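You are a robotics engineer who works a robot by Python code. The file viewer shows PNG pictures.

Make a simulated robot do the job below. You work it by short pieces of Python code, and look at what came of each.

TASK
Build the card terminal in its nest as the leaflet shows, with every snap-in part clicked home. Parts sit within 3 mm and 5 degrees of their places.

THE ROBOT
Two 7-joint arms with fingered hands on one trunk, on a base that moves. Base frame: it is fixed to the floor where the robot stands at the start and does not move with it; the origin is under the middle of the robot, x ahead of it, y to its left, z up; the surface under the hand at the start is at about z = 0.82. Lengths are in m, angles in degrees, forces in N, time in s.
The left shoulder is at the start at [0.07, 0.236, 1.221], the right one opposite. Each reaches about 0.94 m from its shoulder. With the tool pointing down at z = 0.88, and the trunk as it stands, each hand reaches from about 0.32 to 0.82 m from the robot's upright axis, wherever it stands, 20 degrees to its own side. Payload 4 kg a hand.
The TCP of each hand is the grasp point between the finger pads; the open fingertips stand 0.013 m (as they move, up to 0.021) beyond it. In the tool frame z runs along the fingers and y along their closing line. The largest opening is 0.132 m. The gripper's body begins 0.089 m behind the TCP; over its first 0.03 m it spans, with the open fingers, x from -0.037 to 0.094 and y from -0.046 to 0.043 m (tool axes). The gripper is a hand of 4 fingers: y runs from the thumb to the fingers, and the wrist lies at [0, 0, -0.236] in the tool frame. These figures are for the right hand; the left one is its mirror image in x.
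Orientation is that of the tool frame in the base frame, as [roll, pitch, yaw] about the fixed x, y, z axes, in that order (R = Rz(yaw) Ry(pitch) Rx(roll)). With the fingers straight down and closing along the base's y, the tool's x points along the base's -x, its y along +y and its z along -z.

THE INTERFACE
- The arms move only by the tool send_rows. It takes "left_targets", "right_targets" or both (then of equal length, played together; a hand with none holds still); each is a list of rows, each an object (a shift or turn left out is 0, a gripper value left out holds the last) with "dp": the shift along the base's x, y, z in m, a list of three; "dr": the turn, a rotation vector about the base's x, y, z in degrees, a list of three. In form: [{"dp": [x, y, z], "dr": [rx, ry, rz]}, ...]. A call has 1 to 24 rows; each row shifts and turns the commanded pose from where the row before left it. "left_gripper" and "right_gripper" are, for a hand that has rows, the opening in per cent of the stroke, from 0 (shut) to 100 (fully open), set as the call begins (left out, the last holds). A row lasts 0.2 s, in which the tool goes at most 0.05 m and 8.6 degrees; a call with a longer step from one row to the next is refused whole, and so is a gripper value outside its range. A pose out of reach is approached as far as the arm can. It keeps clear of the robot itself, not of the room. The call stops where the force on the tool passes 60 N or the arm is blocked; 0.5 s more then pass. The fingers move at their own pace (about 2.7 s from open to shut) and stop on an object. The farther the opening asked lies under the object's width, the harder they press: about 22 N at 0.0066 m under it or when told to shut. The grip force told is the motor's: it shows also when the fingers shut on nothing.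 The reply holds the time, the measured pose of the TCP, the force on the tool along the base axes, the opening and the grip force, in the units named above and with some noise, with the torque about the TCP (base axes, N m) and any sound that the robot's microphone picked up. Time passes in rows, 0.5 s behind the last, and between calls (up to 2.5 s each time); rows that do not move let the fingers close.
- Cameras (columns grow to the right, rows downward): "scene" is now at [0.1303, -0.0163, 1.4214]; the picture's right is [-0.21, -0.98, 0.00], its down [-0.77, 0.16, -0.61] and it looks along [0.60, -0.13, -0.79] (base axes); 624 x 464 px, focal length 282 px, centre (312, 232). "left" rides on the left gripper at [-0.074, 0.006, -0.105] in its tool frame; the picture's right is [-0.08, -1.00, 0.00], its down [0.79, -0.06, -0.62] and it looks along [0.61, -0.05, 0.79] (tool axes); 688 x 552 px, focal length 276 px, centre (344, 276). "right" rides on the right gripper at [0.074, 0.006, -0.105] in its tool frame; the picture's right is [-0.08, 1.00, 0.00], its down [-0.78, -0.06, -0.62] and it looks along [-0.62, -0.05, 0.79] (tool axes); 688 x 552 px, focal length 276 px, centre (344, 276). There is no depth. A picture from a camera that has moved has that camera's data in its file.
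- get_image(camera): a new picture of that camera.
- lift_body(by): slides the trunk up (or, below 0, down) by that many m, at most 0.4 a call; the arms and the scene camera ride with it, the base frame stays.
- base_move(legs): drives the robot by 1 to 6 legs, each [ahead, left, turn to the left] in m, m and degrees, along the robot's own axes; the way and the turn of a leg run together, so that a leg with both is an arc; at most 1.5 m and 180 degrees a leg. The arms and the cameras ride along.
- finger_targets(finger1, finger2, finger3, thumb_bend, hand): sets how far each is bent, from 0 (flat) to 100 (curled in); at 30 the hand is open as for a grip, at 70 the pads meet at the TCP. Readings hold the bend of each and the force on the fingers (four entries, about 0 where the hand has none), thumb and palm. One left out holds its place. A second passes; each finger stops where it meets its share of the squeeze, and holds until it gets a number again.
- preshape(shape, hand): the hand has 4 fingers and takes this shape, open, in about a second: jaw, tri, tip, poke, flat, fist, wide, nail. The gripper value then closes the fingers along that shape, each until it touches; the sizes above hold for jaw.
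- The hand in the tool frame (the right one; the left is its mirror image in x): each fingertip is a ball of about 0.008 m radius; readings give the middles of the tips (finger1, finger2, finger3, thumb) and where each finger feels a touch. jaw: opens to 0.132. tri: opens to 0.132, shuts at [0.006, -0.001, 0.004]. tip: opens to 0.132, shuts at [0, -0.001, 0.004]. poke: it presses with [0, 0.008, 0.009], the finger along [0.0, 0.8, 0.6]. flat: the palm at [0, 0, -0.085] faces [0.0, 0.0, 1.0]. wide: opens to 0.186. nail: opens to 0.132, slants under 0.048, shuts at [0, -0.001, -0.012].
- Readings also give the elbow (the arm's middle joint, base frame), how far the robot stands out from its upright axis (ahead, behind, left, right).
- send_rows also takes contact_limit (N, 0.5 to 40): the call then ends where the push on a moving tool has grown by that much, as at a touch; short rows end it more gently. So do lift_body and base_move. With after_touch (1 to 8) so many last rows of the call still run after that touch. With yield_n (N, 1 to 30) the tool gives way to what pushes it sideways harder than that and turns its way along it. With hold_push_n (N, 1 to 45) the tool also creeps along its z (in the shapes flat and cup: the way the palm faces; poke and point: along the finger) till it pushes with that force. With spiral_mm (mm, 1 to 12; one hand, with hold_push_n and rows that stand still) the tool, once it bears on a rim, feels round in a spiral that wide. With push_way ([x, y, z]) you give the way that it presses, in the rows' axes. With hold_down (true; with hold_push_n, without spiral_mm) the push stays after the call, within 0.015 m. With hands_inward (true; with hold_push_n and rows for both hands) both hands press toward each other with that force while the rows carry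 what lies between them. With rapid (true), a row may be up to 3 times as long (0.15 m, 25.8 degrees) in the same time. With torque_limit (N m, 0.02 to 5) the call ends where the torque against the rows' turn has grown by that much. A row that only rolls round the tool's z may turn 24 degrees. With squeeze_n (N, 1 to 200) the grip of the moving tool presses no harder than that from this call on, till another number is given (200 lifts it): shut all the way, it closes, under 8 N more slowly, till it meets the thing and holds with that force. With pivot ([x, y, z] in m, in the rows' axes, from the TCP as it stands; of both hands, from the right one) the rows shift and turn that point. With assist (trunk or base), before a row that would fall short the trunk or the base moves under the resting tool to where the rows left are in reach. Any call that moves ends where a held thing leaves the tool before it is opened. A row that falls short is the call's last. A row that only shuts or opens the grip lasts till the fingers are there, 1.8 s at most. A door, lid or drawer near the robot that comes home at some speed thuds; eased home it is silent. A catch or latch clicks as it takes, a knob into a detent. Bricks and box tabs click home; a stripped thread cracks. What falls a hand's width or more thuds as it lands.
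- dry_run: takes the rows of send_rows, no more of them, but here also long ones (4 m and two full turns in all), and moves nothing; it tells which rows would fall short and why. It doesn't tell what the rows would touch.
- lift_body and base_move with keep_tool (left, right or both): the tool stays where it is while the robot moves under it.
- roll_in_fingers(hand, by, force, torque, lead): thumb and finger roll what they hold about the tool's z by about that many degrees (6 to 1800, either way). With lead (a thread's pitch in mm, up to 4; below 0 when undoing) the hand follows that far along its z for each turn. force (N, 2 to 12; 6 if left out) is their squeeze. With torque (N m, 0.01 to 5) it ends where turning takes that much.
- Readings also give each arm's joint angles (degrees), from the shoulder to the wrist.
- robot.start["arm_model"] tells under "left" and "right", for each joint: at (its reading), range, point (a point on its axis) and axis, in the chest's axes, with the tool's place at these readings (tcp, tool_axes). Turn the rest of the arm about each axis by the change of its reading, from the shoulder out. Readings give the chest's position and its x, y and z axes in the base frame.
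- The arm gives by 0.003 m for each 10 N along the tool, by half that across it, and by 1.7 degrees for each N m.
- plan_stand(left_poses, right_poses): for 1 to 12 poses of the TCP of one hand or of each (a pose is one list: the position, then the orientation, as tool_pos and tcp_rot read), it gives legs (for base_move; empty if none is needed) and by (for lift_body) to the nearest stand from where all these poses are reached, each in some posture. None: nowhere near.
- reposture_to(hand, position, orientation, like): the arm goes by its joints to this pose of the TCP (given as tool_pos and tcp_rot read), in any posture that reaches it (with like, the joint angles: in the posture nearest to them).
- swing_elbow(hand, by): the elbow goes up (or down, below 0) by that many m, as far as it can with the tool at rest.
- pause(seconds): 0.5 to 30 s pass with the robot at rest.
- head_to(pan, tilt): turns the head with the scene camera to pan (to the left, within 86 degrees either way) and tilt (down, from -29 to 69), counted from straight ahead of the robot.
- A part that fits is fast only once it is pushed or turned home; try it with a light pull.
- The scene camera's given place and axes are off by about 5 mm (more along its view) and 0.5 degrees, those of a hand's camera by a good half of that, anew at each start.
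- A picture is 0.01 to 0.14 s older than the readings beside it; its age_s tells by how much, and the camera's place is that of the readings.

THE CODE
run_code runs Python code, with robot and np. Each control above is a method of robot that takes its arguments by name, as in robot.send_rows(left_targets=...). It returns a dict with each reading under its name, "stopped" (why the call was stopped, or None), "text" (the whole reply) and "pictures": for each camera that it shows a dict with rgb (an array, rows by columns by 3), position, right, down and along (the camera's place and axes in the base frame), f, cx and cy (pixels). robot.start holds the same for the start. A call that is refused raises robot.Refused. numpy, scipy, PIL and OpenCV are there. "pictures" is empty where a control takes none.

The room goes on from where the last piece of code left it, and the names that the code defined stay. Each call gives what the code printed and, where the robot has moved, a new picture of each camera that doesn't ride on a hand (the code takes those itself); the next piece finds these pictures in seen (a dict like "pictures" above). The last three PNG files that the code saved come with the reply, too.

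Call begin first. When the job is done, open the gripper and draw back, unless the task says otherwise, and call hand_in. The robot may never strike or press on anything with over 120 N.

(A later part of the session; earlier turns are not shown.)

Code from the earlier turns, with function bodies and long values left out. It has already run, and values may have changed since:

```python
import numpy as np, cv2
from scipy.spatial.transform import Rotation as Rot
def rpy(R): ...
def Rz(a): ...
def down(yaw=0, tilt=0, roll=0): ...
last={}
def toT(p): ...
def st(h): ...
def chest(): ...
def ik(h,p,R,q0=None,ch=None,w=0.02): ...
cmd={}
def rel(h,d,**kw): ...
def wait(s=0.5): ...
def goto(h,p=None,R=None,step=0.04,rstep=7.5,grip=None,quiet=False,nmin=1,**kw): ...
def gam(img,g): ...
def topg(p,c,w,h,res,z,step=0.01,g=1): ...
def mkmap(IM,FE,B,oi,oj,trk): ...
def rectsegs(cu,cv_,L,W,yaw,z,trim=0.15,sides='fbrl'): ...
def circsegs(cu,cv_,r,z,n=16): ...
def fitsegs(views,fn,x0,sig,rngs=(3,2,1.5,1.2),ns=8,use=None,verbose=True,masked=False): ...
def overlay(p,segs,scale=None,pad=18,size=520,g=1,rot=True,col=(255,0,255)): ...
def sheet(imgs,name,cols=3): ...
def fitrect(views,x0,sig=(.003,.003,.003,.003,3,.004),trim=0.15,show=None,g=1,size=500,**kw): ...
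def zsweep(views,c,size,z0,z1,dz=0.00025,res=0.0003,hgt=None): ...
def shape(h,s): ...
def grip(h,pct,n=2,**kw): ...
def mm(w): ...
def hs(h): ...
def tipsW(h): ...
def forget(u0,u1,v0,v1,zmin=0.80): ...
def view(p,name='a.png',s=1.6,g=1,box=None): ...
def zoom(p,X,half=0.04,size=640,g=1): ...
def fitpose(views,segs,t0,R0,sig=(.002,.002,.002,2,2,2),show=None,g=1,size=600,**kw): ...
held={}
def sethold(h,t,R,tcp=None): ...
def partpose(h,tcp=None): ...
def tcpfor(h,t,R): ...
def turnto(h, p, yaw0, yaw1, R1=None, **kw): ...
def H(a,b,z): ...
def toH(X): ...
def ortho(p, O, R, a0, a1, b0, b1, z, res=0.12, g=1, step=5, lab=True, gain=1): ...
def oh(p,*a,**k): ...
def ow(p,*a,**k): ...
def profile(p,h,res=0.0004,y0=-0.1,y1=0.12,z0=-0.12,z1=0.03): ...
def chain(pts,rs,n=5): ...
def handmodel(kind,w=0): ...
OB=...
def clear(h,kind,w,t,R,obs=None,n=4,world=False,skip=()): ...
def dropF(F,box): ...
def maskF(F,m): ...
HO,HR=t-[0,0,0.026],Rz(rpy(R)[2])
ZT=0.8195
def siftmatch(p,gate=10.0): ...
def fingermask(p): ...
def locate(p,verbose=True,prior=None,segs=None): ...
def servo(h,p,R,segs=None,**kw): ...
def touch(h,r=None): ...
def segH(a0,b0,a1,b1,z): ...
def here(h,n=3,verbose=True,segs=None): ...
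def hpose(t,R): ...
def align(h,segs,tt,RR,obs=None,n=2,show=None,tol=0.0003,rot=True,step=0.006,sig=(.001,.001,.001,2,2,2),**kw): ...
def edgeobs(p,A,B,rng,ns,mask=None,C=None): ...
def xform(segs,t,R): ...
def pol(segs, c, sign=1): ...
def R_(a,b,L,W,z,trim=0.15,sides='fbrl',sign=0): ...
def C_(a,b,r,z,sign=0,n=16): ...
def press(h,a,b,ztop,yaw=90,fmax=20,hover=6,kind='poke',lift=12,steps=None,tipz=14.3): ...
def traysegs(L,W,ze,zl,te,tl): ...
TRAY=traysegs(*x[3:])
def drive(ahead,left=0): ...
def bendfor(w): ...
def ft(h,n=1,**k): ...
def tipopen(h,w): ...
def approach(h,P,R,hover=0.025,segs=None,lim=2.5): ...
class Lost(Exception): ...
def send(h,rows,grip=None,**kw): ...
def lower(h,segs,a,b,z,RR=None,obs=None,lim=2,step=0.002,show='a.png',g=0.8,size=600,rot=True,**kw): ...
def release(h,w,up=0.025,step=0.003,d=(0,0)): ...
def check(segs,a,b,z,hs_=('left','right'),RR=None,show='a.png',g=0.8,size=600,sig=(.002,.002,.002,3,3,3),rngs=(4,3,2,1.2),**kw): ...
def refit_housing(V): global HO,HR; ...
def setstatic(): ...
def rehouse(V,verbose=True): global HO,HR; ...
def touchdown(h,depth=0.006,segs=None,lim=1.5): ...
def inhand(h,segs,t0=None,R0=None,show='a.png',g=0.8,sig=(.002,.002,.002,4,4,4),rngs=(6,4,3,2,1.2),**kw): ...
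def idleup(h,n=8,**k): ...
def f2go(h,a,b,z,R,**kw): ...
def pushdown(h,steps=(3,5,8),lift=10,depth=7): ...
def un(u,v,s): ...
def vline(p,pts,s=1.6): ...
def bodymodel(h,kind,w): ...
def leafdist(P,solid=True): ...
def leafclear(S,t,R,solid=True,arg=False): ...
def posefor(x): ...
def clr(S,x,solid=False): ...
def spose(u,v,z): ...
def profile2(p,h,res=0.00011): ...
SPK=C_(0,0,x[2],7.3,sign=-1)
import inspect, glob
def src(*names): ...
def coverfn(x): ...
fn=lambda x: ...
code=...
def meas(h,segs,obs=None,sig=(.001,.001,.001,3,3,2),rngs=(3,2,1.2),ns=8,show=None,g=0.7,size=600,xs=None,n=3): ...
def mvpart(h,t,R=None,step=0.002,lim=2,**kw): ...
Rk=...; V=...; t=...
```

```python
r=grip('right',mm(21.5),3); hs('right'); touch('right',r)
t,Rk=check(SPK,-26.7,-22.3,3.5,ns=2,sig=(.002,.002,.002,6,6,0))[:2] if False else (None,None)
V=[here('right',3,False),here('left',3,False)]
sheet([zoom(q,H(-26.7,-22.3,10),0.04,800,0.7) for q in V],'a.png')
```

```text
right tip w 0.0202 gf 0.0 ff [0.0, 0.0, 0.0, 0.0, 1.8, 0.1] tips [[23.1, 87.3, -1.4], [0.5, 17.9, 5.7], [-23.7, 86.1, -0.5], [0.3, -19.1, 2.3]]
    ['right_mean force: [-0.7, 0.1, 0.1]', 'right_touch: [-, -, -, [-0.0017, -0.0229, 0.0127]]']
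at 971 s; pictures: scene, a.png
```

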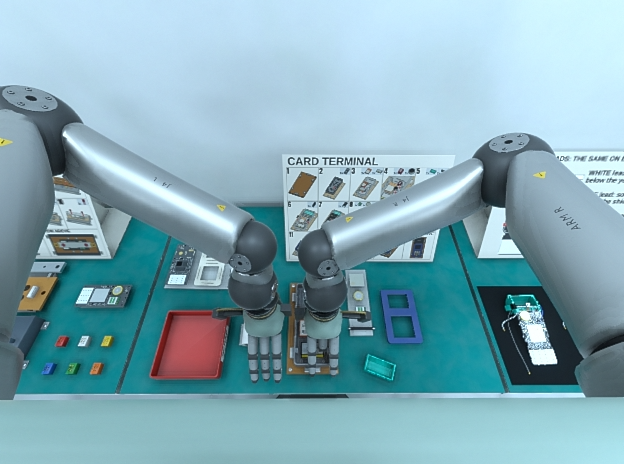

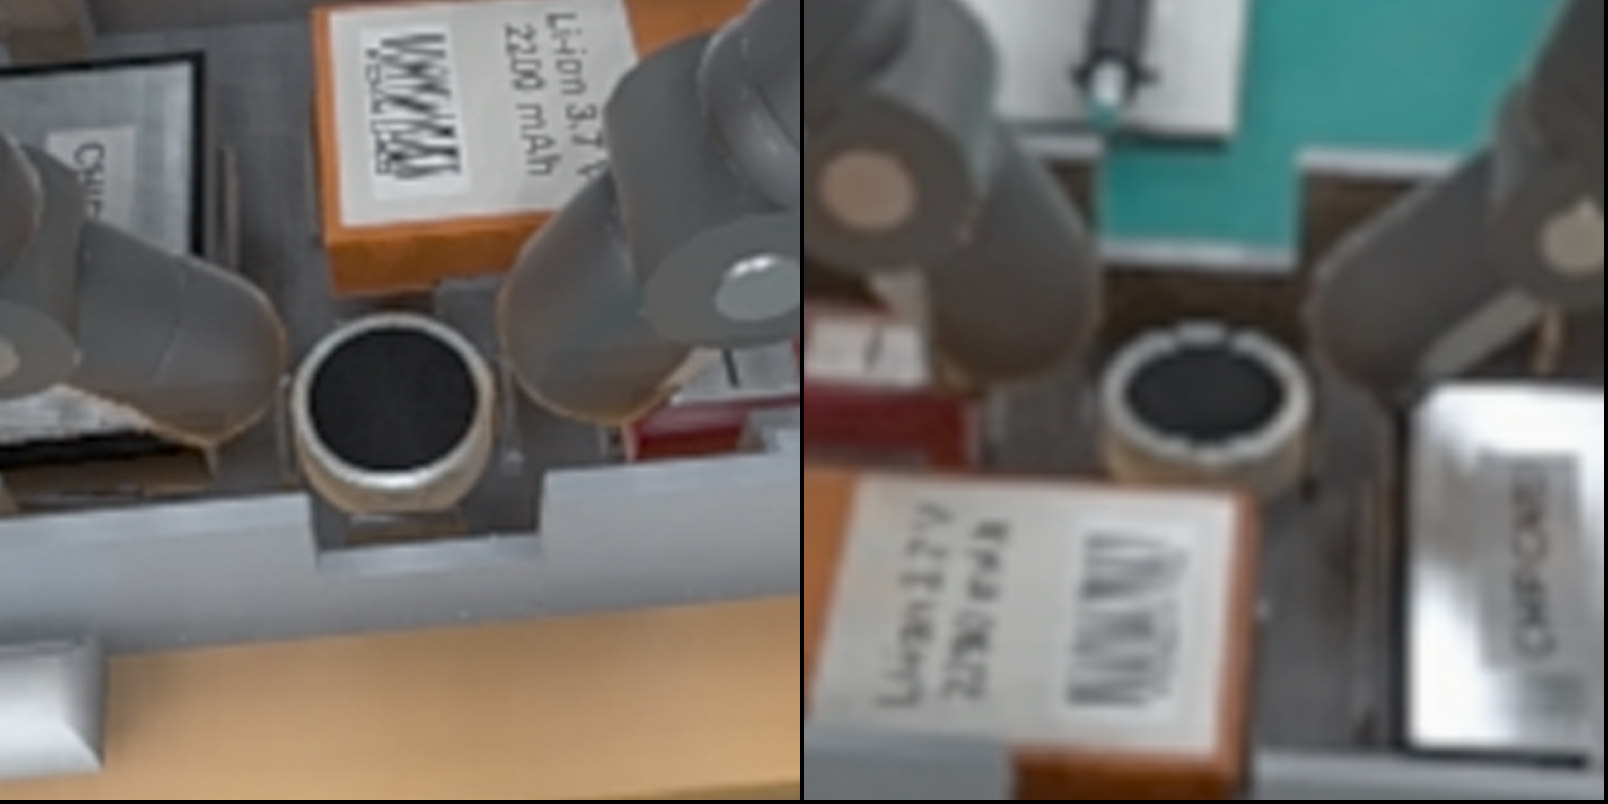

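```python
r=rel('right',[-0.0005,0,0.035],step=0.004,quiet=True); hs('right')
V=[here('right',3,False),here('left',3,False)]
t,Rk=fitpose(V,SPK,H(-26.7,-22.3,4),np.eye(3),sig=(.002,.002,.002,6,6,0),rngs=(3,2,1.2),ns=2,show='a.png',g=0.7); print(toH(t))
shape('right','jaw'); shape('right','poke'); hs('right')
R=HR@down(90)
for z in (25,24,23): print(clear('right','poke',0,H(-26.7+8,-22.3,z),R))
```

```text
right tip w 0.0212 gf 0.0 ff [0.0, 0.0, 0.1, 0.0, 0.0, 0.0] tips [[23.6, 101.9, -12.1], [0.2, 19.7, 5.2], [-23.0, 98.1, -7.7], [0.1, -21.5, 4.5]]
pose [0.5621 0.0474 0.8328] [3.76 0.31 0.01] moved [-0.53  0.4  -0.49] [3.76 0.31 0.  ]
[-27.2272 -21.9029   3.5078]
    right poke w 0.0001 gf 0.1 ff [0.0, 0.1, 0.1, 0.0, 0.1, 0.0] tips [[23.2, 7.8, -31.8], [0.3, 10.2, -28.6], [-23.0, 8.8, -31.5], [0.5, 4.7, 5.0]]
[(4.9, 'thumb', 'supR2'), (5.2, 'thumb', 'red'), (6.5, 'tnail', 'floor'), (8.0, 'thumb', 'wallR2')]
[(4.3, 'thumb', 'red'), (4.6, 'thumb', 'supR2'), (5.5, 'tnail', 'floor'), (7.9, 'thumb', 'wallR2')]
[(3.4, 'thumb', 'red'), (4.3, 'thumb', 'supR2'), (4.5, 'tnail', 'floor'), (7.1, 'thumb', 'floor')]
at 977 s; pictures: scene, a.png
```

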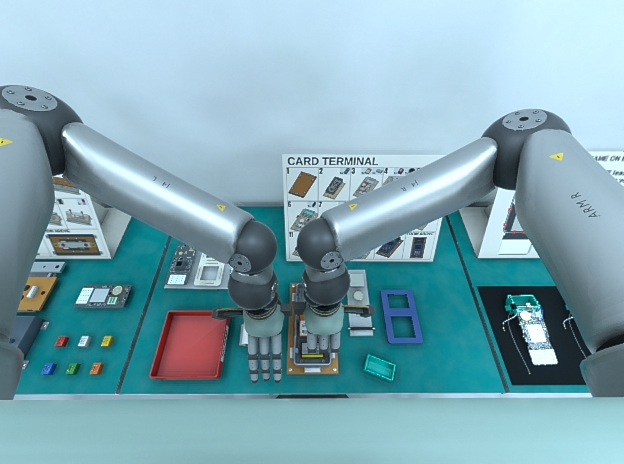

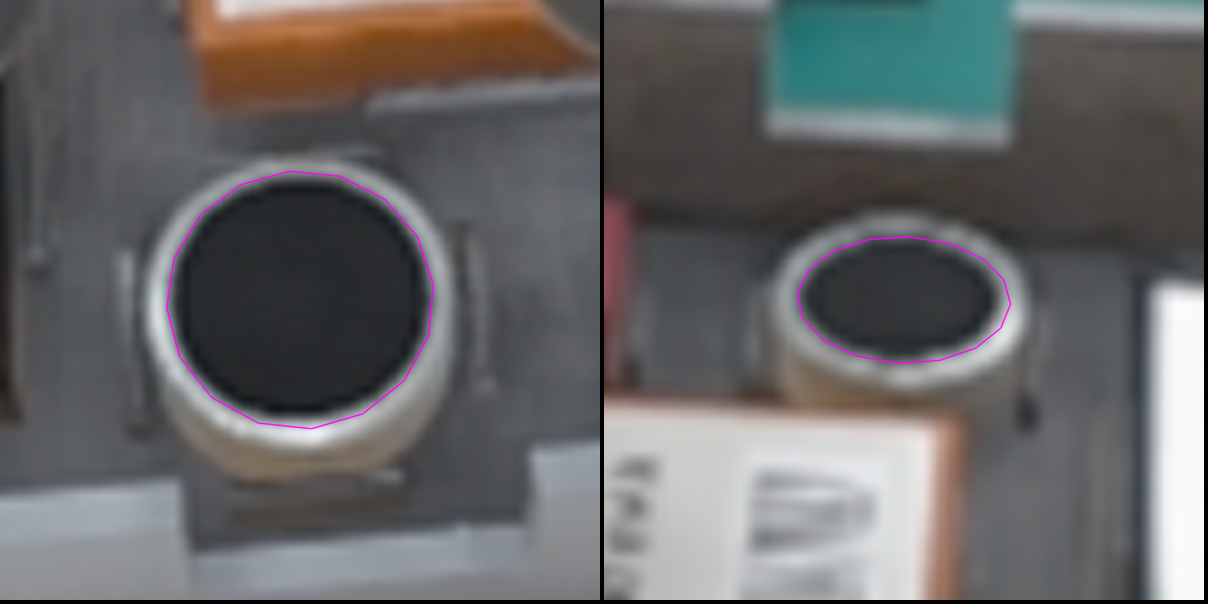

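```python
ok=press('right',-21.8,-22.3,10.8,steps=[3,5,8],lift=25)
V=[here('right',3,False),here('left',3,False)]
t,Rk=fitpose(V,SPK,H(-26.7,-22.3,3),np.eye(3),sig=(.002,.002,.002,6,6,0),rngs=(3,2,1.2),ns=2,show='a.png',g=0.7); print(toH(t))
```

```text
>> heard: snap | stopped in row 8 (right hand): the force on the tool changed by as much as was asked; the commanded pose now lies on the row's line, as far along as the tool got
touch at [-21.  -21.5  26.7] tip z 12.4
    []
clicked True
pose [0.562  0.0482 0.8332] [5.27 0.8  0.04] moved [-0.56  1.18  0.9 ] [5.27 0.8  0.  ]
[-27.259  -21.123    3.8958]
at 985 s; pictures: scene, a.png
```

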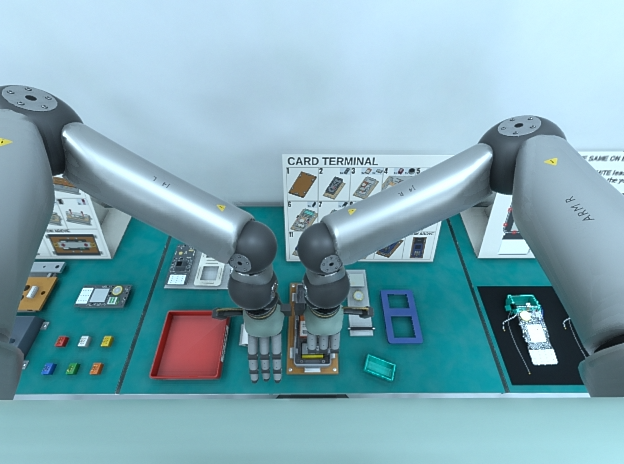

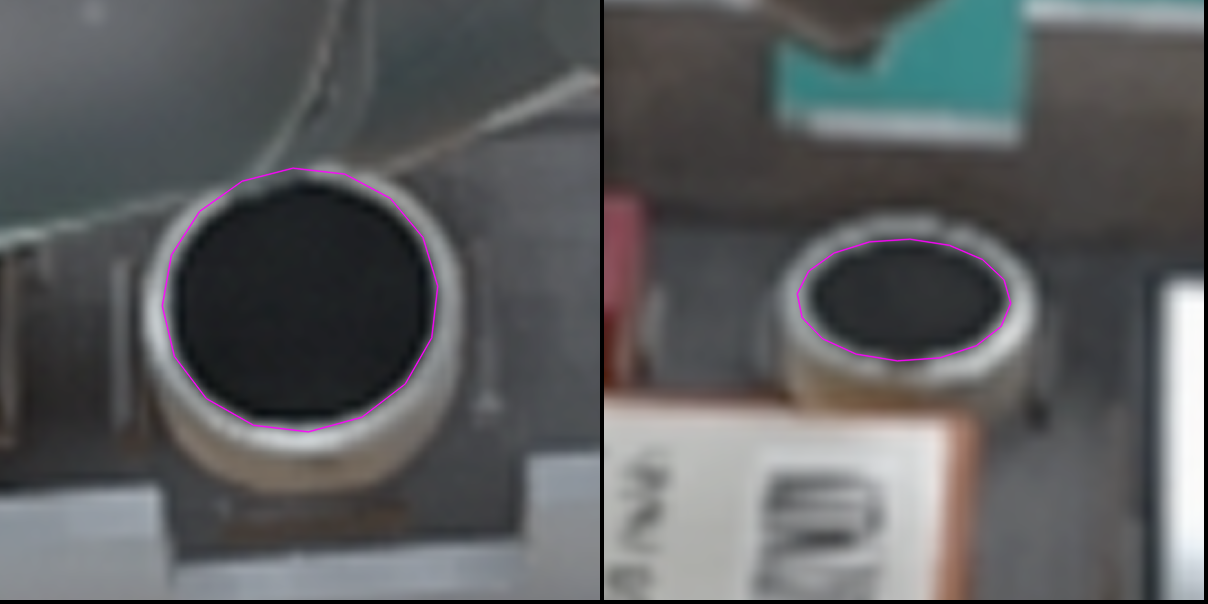

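```python
OB['spk']=(-36.7,-16.7,-32.3,-12.3,3,10.5)
print(np.round(np.array([s[:2] for s in TRAY])*1e3,1).tolist())
print(chest())
for yaw in (69,90):
    for z in (0.84,0.90):
        q,err,marg,el=ik('right',[0.478,-0.08,z],down(yaw)); print(yaw,z,q.round(0),round(err,4),round(marg,1),el.round(2))
print(last['text'])
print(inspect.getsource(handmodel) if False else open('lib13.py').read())
```

```text
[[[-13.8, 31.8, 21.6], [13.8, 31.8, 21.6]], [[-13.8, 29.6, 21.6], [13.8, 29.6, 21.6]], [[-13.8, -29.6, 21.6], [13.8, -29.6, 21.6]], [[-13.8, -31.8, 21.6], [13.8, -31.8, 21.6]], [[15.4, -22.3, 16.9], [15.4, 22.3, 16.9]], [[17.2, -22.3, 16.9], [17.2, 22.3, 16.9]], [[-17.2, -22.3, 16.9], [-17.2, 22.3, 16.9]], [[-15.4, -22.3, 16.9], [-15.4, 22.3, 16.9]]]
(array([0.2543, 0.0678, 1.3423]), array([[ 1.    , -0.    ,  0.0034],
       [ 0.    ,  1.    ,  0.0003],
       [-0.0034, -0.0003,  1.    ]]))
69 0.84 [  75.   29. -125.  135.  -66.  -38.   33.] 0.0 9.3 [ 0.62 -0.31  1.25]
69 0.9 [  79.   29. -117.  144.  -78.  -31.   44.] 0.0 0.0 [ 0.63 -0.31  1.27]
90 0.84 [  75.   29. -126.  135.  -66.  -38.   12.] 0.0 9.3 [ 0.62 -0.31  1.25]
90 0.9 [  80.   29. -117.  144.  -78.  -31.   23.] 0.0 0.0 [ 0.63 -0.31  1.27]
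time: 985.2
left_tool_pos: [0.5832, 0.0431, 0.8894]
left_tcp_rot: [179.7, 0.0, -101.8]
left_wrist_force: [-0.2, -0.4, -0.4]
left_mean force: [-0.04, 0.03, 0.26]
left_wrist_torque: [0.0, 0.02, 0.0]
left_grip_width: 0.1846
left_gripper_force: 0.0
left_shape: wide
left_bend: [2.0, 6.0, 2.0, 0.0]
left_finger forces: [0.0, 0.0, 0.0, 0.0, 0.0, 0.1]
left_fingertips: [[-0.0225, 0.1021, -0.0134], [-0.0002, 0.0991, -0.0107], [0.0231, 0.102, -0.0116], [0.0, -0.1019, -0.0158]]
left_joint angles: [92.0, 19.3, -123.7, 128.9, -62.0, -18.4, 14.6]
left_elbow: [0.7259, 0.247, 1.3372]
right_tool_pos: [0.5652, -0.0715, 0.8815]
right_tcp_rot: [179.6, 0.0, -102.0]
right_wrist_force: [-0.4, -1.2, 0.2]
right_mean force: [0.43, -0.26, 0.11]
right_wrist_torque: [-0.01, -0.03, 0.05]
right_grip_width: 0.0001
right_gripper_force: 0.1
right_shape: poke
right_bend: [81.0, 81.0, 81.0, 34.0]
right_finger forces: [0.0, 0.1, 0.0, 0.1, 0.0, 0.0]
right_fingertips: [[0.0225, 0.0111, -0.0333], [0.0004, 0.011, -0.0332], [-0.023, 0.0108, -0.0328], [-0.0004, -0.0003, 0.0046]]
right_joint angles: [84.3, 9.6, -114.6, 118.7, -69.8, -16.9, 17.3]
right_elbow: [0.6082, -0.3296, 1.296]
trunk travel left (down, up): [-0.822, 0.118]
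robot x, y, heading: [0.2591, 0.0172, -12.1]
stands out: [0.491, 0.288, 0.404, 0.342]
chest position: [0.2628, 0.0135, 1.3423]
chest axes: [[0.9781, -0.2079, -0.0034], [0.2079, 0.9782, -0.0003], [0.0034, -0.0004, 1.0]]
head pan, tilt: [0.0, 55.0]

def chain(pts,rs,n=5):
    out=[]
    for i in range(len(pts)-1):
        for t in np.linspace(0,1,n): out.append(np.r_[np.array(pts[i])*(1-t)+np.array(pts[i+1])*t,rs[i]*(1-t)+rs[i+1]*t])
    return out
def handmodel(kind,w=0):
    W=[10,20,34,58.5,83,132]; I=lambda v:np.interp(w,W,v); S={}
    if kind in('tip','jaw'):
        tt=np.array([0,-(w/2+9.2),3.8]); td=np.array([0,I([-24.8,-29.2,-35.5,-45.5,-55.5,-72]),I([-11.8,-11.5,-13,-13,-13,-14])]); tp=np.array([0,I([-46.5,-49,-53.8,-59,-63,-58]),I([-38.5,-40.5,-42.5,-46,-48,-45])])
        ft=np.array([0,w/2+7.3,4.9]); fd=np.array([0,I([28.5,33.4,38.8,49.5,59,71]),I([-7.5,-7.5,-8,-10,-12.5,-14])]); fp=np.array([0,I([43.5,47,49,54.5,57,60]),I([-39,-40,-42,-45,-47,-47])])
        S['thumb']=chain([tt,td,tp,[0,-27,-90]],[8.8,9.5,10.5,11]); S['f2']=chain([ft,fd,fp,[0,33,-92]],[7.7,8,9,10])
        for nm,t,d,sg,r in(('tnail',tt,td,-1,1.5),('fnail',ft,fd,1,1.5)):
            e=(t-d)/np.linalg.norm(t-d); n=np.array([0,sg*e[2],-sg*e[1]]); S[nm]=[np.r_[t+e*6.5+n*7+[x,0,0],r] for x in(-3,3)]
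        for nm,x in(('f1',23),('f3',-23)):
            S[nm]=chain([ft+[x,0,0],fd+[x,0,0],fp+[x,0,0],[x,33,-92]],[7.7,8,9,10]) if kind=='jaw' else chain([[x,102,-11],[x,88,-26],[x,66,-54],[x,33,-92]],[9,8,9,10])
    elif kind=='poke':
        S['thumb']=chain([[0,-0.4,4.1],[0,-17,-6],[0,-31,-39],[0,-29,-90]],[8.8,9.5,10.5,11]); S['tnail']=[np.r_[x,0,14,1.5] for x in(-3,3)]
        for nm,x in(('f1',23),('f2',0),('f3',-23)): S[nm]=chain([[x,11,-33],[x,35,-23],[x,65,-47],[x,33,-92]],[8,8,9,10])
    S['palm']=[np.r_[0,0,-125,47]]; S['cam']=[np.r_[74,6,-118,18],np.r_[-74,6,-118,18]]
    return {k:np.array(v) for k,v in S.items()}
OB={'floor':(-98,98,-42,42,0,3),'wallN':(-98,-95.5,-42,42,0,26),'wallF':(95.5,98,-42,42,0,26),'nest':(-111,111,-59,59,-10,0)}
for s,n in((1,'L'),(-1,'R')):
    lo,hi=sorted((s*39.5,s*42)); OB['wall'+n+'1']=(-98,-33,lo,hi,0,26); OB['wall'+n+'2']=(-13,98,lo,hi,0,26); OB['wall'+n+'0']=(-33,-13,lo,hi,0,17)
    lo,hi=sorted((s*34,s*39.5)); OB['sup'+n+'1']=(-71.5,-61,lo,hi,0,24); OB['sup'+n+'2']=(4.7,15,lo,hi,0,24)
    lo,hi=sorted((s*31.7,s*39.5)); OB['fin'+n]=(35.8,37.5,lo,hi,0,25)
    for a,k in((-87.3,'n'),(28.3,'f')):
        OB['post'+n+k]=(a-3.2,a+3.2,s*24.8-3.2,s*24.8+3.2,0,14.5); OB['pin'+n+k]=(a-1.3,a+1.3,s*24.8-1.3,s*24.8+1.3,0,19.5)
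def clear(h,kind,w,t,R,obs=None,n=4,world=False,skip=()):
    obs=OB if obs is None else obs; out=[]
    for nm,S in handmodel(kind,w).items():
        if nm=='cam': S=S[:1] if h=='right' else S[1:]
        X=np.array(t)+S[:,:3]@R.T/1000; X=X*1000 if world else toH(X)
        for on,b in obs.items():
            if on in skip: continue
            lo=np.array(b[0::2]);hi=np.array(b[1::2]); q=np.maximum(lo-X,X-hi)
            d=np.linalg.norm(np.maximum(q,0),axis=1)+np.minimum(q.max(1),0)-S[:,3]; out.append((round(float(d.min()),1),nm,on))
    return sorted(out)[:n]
at 985 s; pictures: none, as the robot has not moved
```

```python
goto('right',[0.60,-0.06,0.94],down(90),step=0.03); goto('left',[0.62,0.22,0.95],down(90),step=0.03)
shape('right','jaw'); shape('right','wide')
drive(-0.1); print(chest()[0]); st('right'); st('left')
TV=[]
for P,yw in (([0.4925,-0.11,0.885],69),([0.4925,-0.0855,0.885],150),([0.50,-0.0855,0.885],0)):
    r=goto('right',P,down(yw),step=0.03); TV.append(here('right',4))
tt,Rt=fitpose(TV,TRAY,np.array([0.4925,-0.0855,ZT]),Rz(-21),sig=(.003,.003,.001,0,0,3),rngs=(6,4,3,2,1.2),show='a.png',g=0.9)
```

```text
right t=986.7 pos [ 0.5996 -0.061   0.9404] rot [ 0.   0.  89.9] F [0.5 0.1 1. ] w 0.0001 gf 0.0 stop None
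left t=988.3 pos [0.6198 0.2197 0.9505] rot [ 0.3  0.  90.2] F [ 0.3 -0.8 -0.5] w 0.1846 gf 0.1 stop None
chest [0.1515 0.0688 1.3487] [0.163, 0.0356, -12.1] None
[0.1515 0.0688 1.3487]
right t=991.9 pos [ 0.4986 -0.0602  0.9409] rot [-0.1  0.  89.9] F [-0.3 -0.7 -0.8] w 0.1853 gf 0.1 stop None
left t=991.9 pos [0.5183 0.2203 0.951 ] rot [-0.1 -0.1 90.3] F [-0.7 -0.2 -0.7] w 0.1846 gf 0.1 stop None
right t=992.9 pos [ 0.4946 -0.1113  0.8851] rot [ 0.   0.1 69. ] F [ 0.1 -0.6 -0.5] w 0.1853 gf 0.0 stop None
right loc: pts 19/34 edges 72 corr [-0.2  0.5 -0.3] sd [0.17 0.21 0.19] tcp [ 0.4943 -0.1105  0.8847] [ 0.01  0.21 69.  ]
right t=995.9 pos [ 0.4912 -0.084   0.8848] rot [  0.1  -0.1 150. ] F [0.2 0.6 0.4] w 0.1853 gf 0.1 stop None
right loc: pts 5/10 edges 34 corr [-0.9 -0.6 -0.1] sd [0.18 0.29 0.3 ] tcp [ 0.4903 -0.0848  0.8846] [  0.01  -0.1  149.8 ]
right t=1000.8 pos [ 0.5026 -0.0842  0.8852] rot [-0.2 -0.2 -0.1] F [-0.5  0.5  0.6] w 0.1853 gf 0.0 stop None
right loc: pts 72/95 edges 46 corr [-1.3 -0.5 -0.4] sd [0.12 0.17 0.2 ] tcp [ 0.5014 -0.0846  0.8849] [-0.19 -0.1   0.22]
pose [ 0.4896 -0.0841  0.8192] [  0.     0.   -20.94] moved [-2.89  1.41 -0.28] [0.   0.   0.06]
at 1001 s; pictures: scene, a.png
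```

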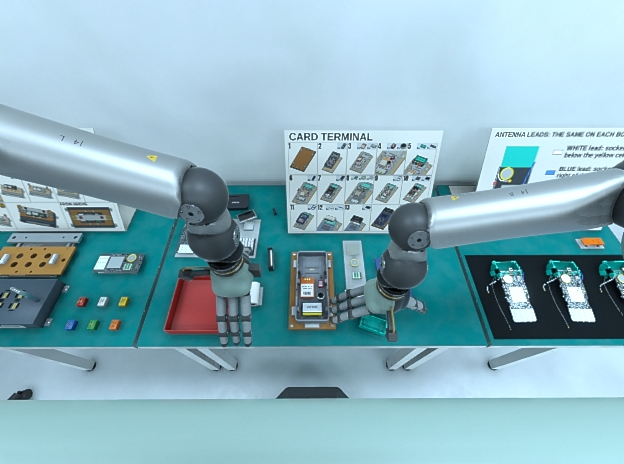

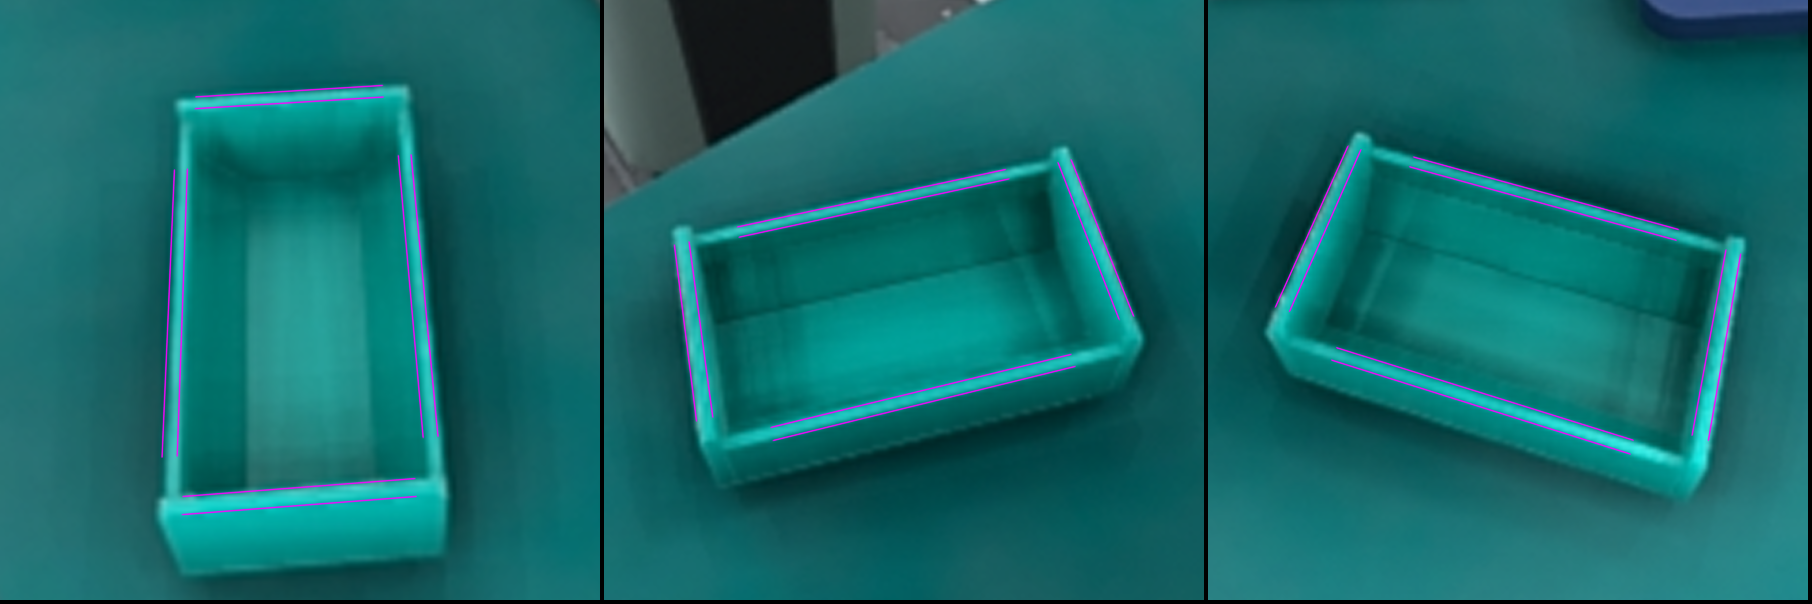

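```python
trayP,trayR=tt.copy(),Rt.copy()
goto('right',[0.478,-0.08,0.885],down(69,0,3),step=0.03)
tipopen('right',13); hs('right')
Rg=down(69.06,0,3)
P=trayP+trayR@np.array([-0.0163,0,0]); P[2]=0.8392
p=servo('right',P+[0,0,0.024],Rg,step=0.01)
tt,Rt=fitpose([p],TRAY,trayP,trayR,sig=(.002,.002,0,0,0,2),rngs=(4,3,2,1.2),show='a.png',g=0.9,size=800)
```

```text
right t=1003.6 pos [ 0.4778 -0.08    0.8862] rot [ 2.9  0.  69.1] F [ 0.2 -0.2  0.4] w 0.1853 gf 0.0 stop None
    right tip w 0.013 gf 0.1 ff [0.1, 0.0, 0.0, 0.0, 0.0, 0.1] tips [[23.3, 101.0, -9.8], [0.0, 14.1, 4.4], [-22.2, 102.2, -11.4], [0.2, -16.4, 3.6]]
right loc: pts 24/34 edges 47 corr [-0.3  0.3 -2.4] sd [0.17 0.23 0.2 ] tcp [ 0.4743 -0.0784  0.8634] [ 3.03  0.04 69.22]
pose [ 0.4901 -0.0841  0.8192] [  0.   0. -21.] moved [0.44 0.01 0.  ] [ 0.    0.   -0.06]
at 1012 s; pictures: scene, a.png
```

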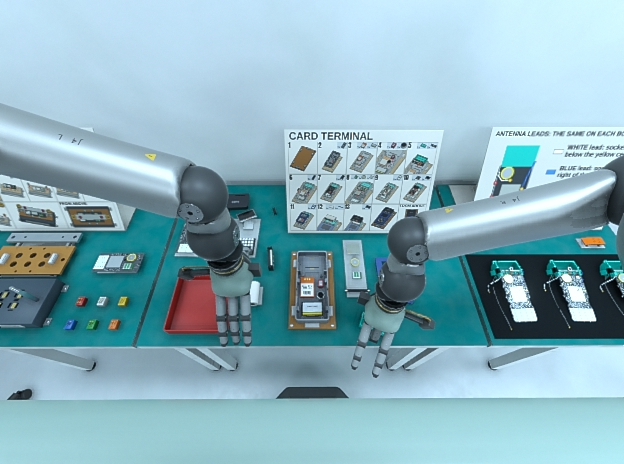

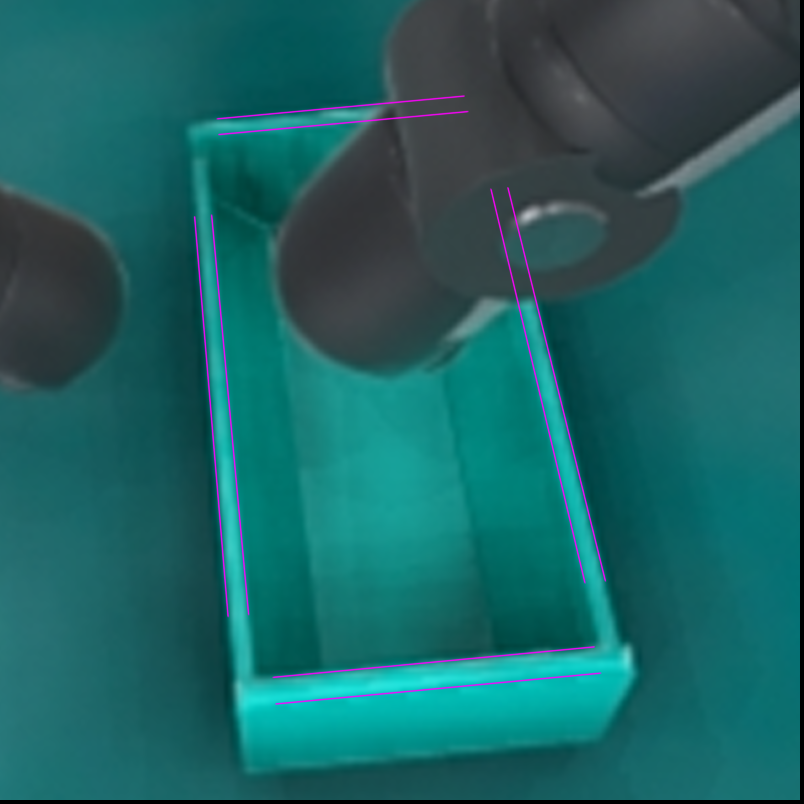

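```python
trayP,trayR=tt.copy(),Rt.copy(); TS=xform(TRAY,trayP,trayR)
P=trayP+trayR@np.array([-0.0160,0,0]); P[2]=0.8388
r=goto('right',P+[0,0,0.004],Rg,step=0.003,contact_limit=1.5); p=here('right',3,segs=TS)
if r['ok']:
    r=goto('right',P,Rg,step=0.001,contact_limit=1.5); p=here('right',3,segs=TS)
hs('right'); im=[zoom(p,trayP+[0,0,0.015],0.05,700,0.9)]
if r['ok']:
    r=grip('right',0,5,squeeze_n=6); hs('right'); touch('right',r)
    sethold('right',trayP,trayR)
    V,t,Rk=meas('right',TRAY,rngs=(5,3,2,1.2)); im.append(overlay(V[0],xform(TRAY,t,Rk),size=700))
sheet(im,'a.png')
```

```text
right t=1014.2 pos [ 0.4737 -0.0788  0.8438] rot [ 3.1  0.1 69.2] F [-0.3  0.  -1.2] w 0.013 gf 0.1 stop None
right loc: pts 3/11 edges 67 corr [ 0.6  0.5 -1. ] sd [0.09 0.14 0.18] tcp [ 0.4746 -0.0784  0.843 ] [ 3.01  0.02 69.2 ]
right t=1016.2 pos [ 0.476  -0.0788  0.8392] rot [ 3.   0.1 69.2] F [ 0.9 -0.1  0.5] w 0.013 gf 0.0 stop None
right loc: pts 6/12 edges 65 corr [0.5 0.8 0. ] sd [0.09 0.14 0.17] tcp [ 0.4764 -0.0777  0.839 ] [ 3.03  0.01 69.21]
    right tip w 0.013 gf 0.0 ff [0.0, 0.0, 0.0, 0.0, 0.0, 0.1] tips [[23.1, 100.9, -11.0], [0.0, 14.1, 4.4], [-22.2, 102.2, -11.4], [0.2, -16.4, 3.6]]
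    right tip w 0.0 gf 6.0 ff [0.0, 5.5, 0.1, 0.0, 5.6, 0.1] tips [[23.1, 86.1, 1.2], [-0.3, 5.7, 4.5], [-23.2, 87.7, -0.6], [0.3, -7.7, 3.2]]
    ['right_mean force: [0.01, 0.05, 0.08]', 'right_touch: [-, [-0.0002, 0.0006, 0.005], -, [0.0002, -0.0009, 0.0047]]']
   part H [ -97.68 -153.95   -9.76] rpy [ -0.22  -1.46 -20.93] | slip [ 1.44 -0.48  0.46] [-0.7 -1.3  0. ] | tcp [-112.8 -147.2    9.6] ff [0.0, 5.6, 0.1, 0.0, 5.5, 0.1]
at 1019 s; pictures: scene, a.png
```

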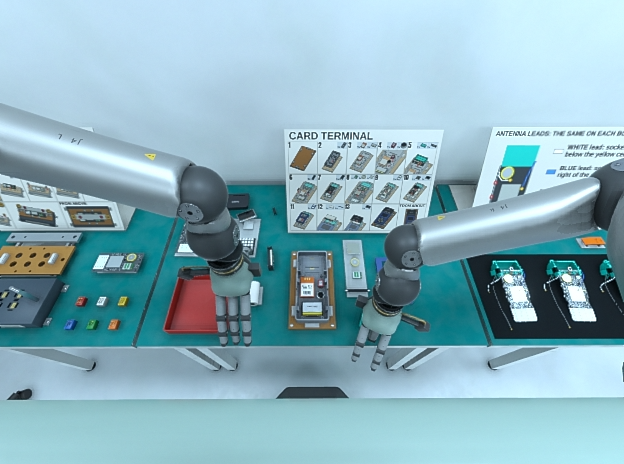

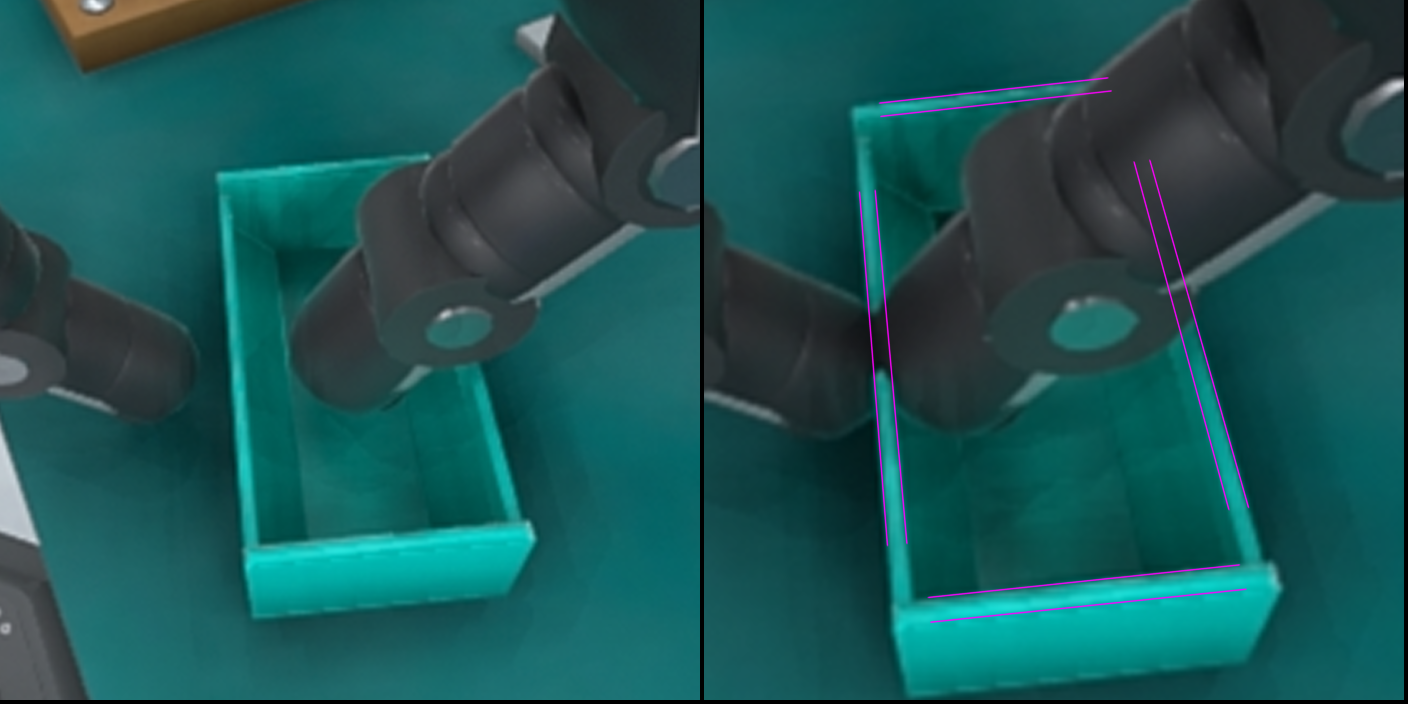

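```python
r=rel('right',[0,0,0.006],step=0.002,quiet=True); r=wait(1.5); hs('right'); touch('right',r)
V,t,Rk=meas('right',TRAY,rngs=(5,3,2,1.2)); print(held['right'][0]*1e3)
r=wait(3); touch('right',r)
V,t,Rk=meas('right',TRAY,rngs=(5,3,2,1.2),show='a.png',size=800); print(held['right'][0]*1e3)
```

```text
right tip w 0.0 gf 5.5 ff [0.0, 5.5, 0.1, 0.1, 5.4, 0.0] tips [[23.1, 78.9, 2.6], [-0.3, 5.7, 4.5], [-22.9, 78.2, 4.1], [0.3, -7.7, 3.2]]
    ['right_mean force: [0.08, -0.06, 0.08]', 'right_touch: [-, [-0.0002, 0.0012, 0.0056], -, [-0.0002, -0.0006, 0.0037]]']
   part H [ -97.74 -154.05   -3.09] rpy [ -0.21  -2.02 -20.92] | slip [ 0.2   0.08 -0.1 ] [-0.2 -0.5 -0. ] | tcp [-113.1 -147.3   16.4] ff [0.0, 5.6, 0.0, 0.0, 5.5, 0.0]
[  0.8379 -17.7385  18.5306]
    ['right_mean force: [-0.01, 0.19, -0.07]', 'right_touch: [-, [0.0002, 0.0006, 0.005], -, [-0.0001, -0.0012, 0.004]]']
   part H [ -97.73 -154.07   -3.09] rpy [ -0.21  -1.99 -20.93] | slip [-0.01 -0.   -0.  ] [ 0.  0. -0.] | tcp [-113.1 -147.3   16.4] ff [0.0, 5.6, 0.1, 0.1, 5.6, 0.0]
[  0.8426 -17.7342  18.5337]
at 1026 s; pictures: scene, a.png
```

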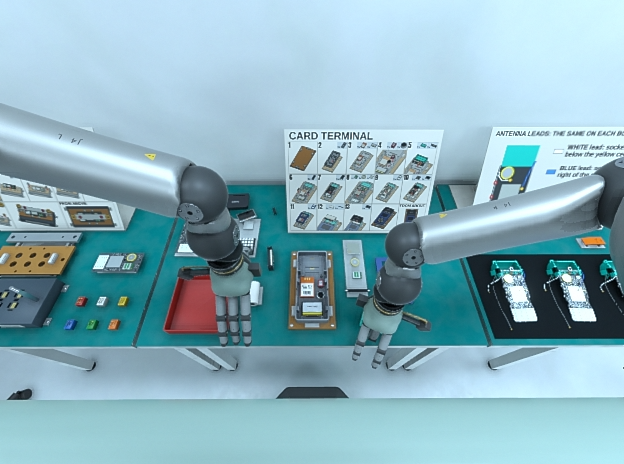

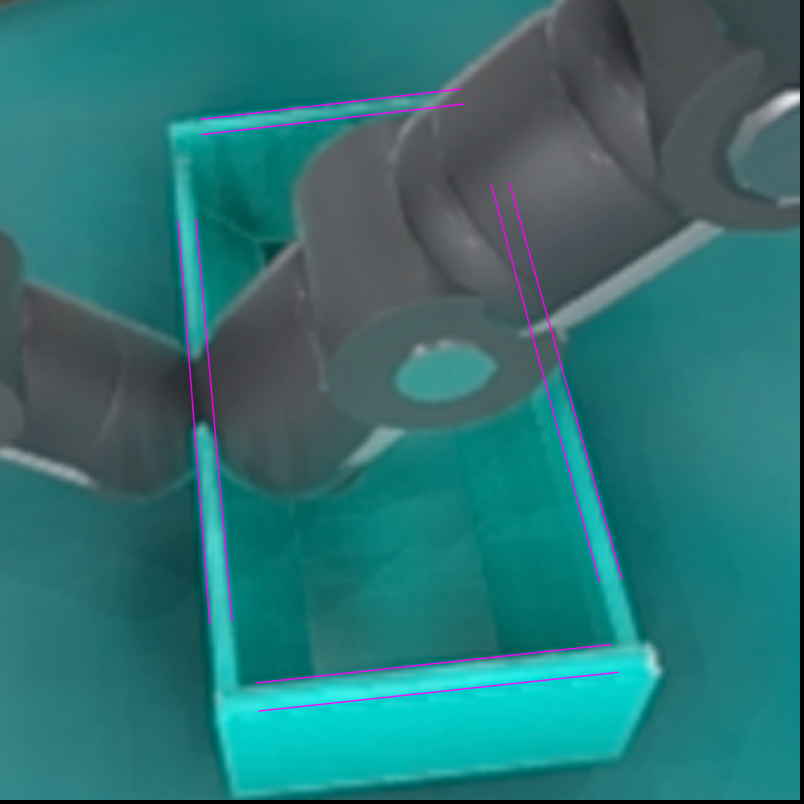

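```python
idleup('right'); hs('right'); print(last['right_bend'])
V,t,Rk=meas('right',TRAY,rngs=(5,3,2,1.2),show='a.png',size=800); print(held['right'][0]*1e3)
```

```text
idle z [-0.0112 -0.012 ] calls 3
    right fingers w 0.0984 gf 5.5 ff [0.1, 5.5, 0.0, 0.0, 5.5, 0.1] tips [[22.9, 101.9, -11.2], [-0.3, 5.7, 4.5], [-23.4, 102.1, -12.0], [0.3, -7.7, 3.2]]
[3.0, 71.0, 2.0, 70.0]
   part H [ -97.7  -154.11   -3.08] rpy [ -0.18  -2.14 -20.93] | slip [ 0.05  0.02 -0.03] [-0.  -0.1  0. ] | tcp [-113.1 -147.4   16.4] ff [0.0, 5.5, 0.0, 0.0, 5.5, 0.0]
[  0.804  -17.7758  18.5619]
at 1029 s; pictures: scene, a.png
```

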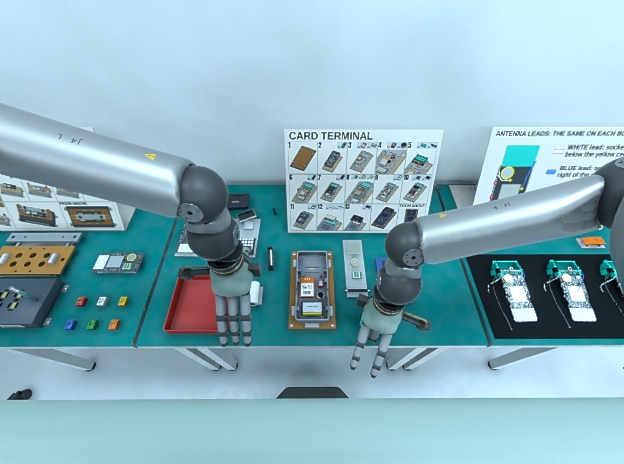

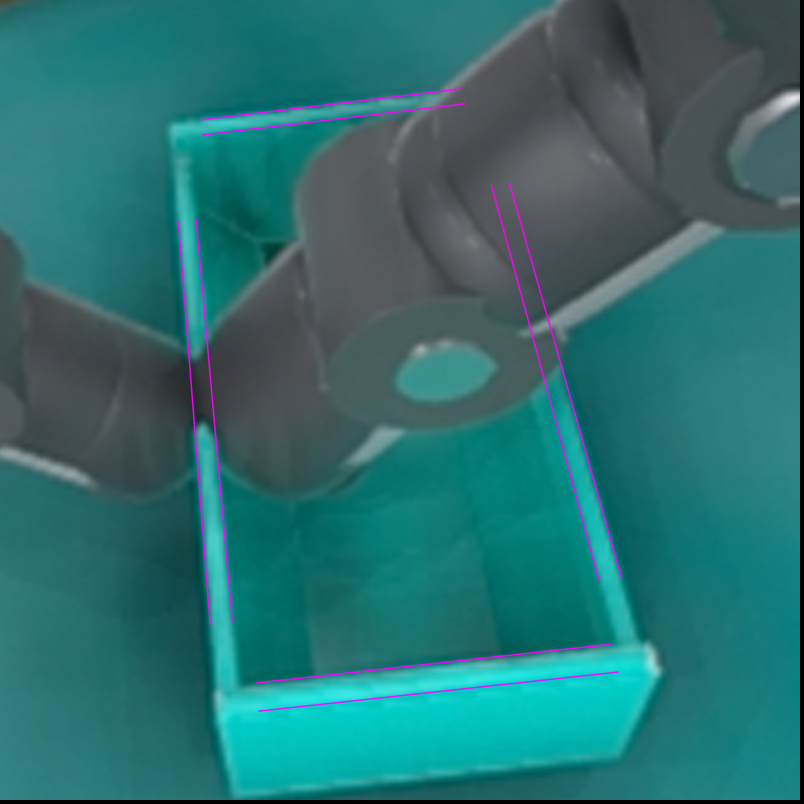

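```python
r=goto('left',H(65,108,60),down(90),step=0.03)
t,Rk=partpose('right')
r=mvpart('right',[t[0],t[1],0.862],step=0.008,lim=None)
r=mvpart('right',H(76.3,-75,33),HR,step=0.012,lim=None); hs('right')
r=mvpart('right',H(76.3,0,32),HR,step=0.012,lim=3); hs('right')
V=[here('right',3),here('left',3)]; rehouse(V)
V,t,Rk=meas('right',TRAY,'left',rngs=(4,3,2,1.2),show='a.png',size=700)
view(V[1],'b.png',1.5,0.8)
```

```text
left t=1030.9 pos [0.6543 0.1755 0.8889] rot [ 0.  -0.1 90.1] F [-0.4 -0.7 -0.2] w 0.1846 gf 0.0 stop None
    right fingers w 0.0983 gf 6.0 ff [0.0, 5.5, 0.0, 0.0, 5.4, 0.0] tips [[22.9, 101.9, -11.2], [-0.3, 5.7, 4.5], [-23.0, 102.0, -11.5], [0.3, -7.7, 3.2]]
    right fingers w 0.0983 gf 5.5 ff [0.0, 5.5, 0.1, 0.0, 5.5, 0.1] tips [[22.9, 101.9, -11.2], [-0.3, 5.7, 4.5], [-23.0, 102.0, -11.5], [0.3, -7.7, 3.2]]
right loc: pts 81/104 edges 61 corr [-0.3  1.2 -0.1] sd [0.1  0.05 0.08] tcp [0.6484 0.0697 0.8825] [ 5.13 -0.38 89.7 ]
left loc: pts 99/113 edges 56 corr [ 0.5 -0.7 -0.3] sd [0.13 0.12 0.14] tcp [0.6555 0.177  0.8887] [ 0.02 -0.01 89.72]
pose [0.5885 0.069  0.8293] [ 0.    0.   -0.08] moved [-0.82 -0.34  0.  ] [ 0.    0.   -0.03]
   part H [75.81 -0.16 33.02] rpy [ 0.01  0.43 -0.02] | slip [-0.22 -0.12  0.15] [-0.2  0.5  0.3] | tcp [60.   0.7 52.9] ff [0.1, 5.5, 0.0, 0.2, 5.5, 0.0]
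at 1042 s; pictures: scene, a.png, b.png
```

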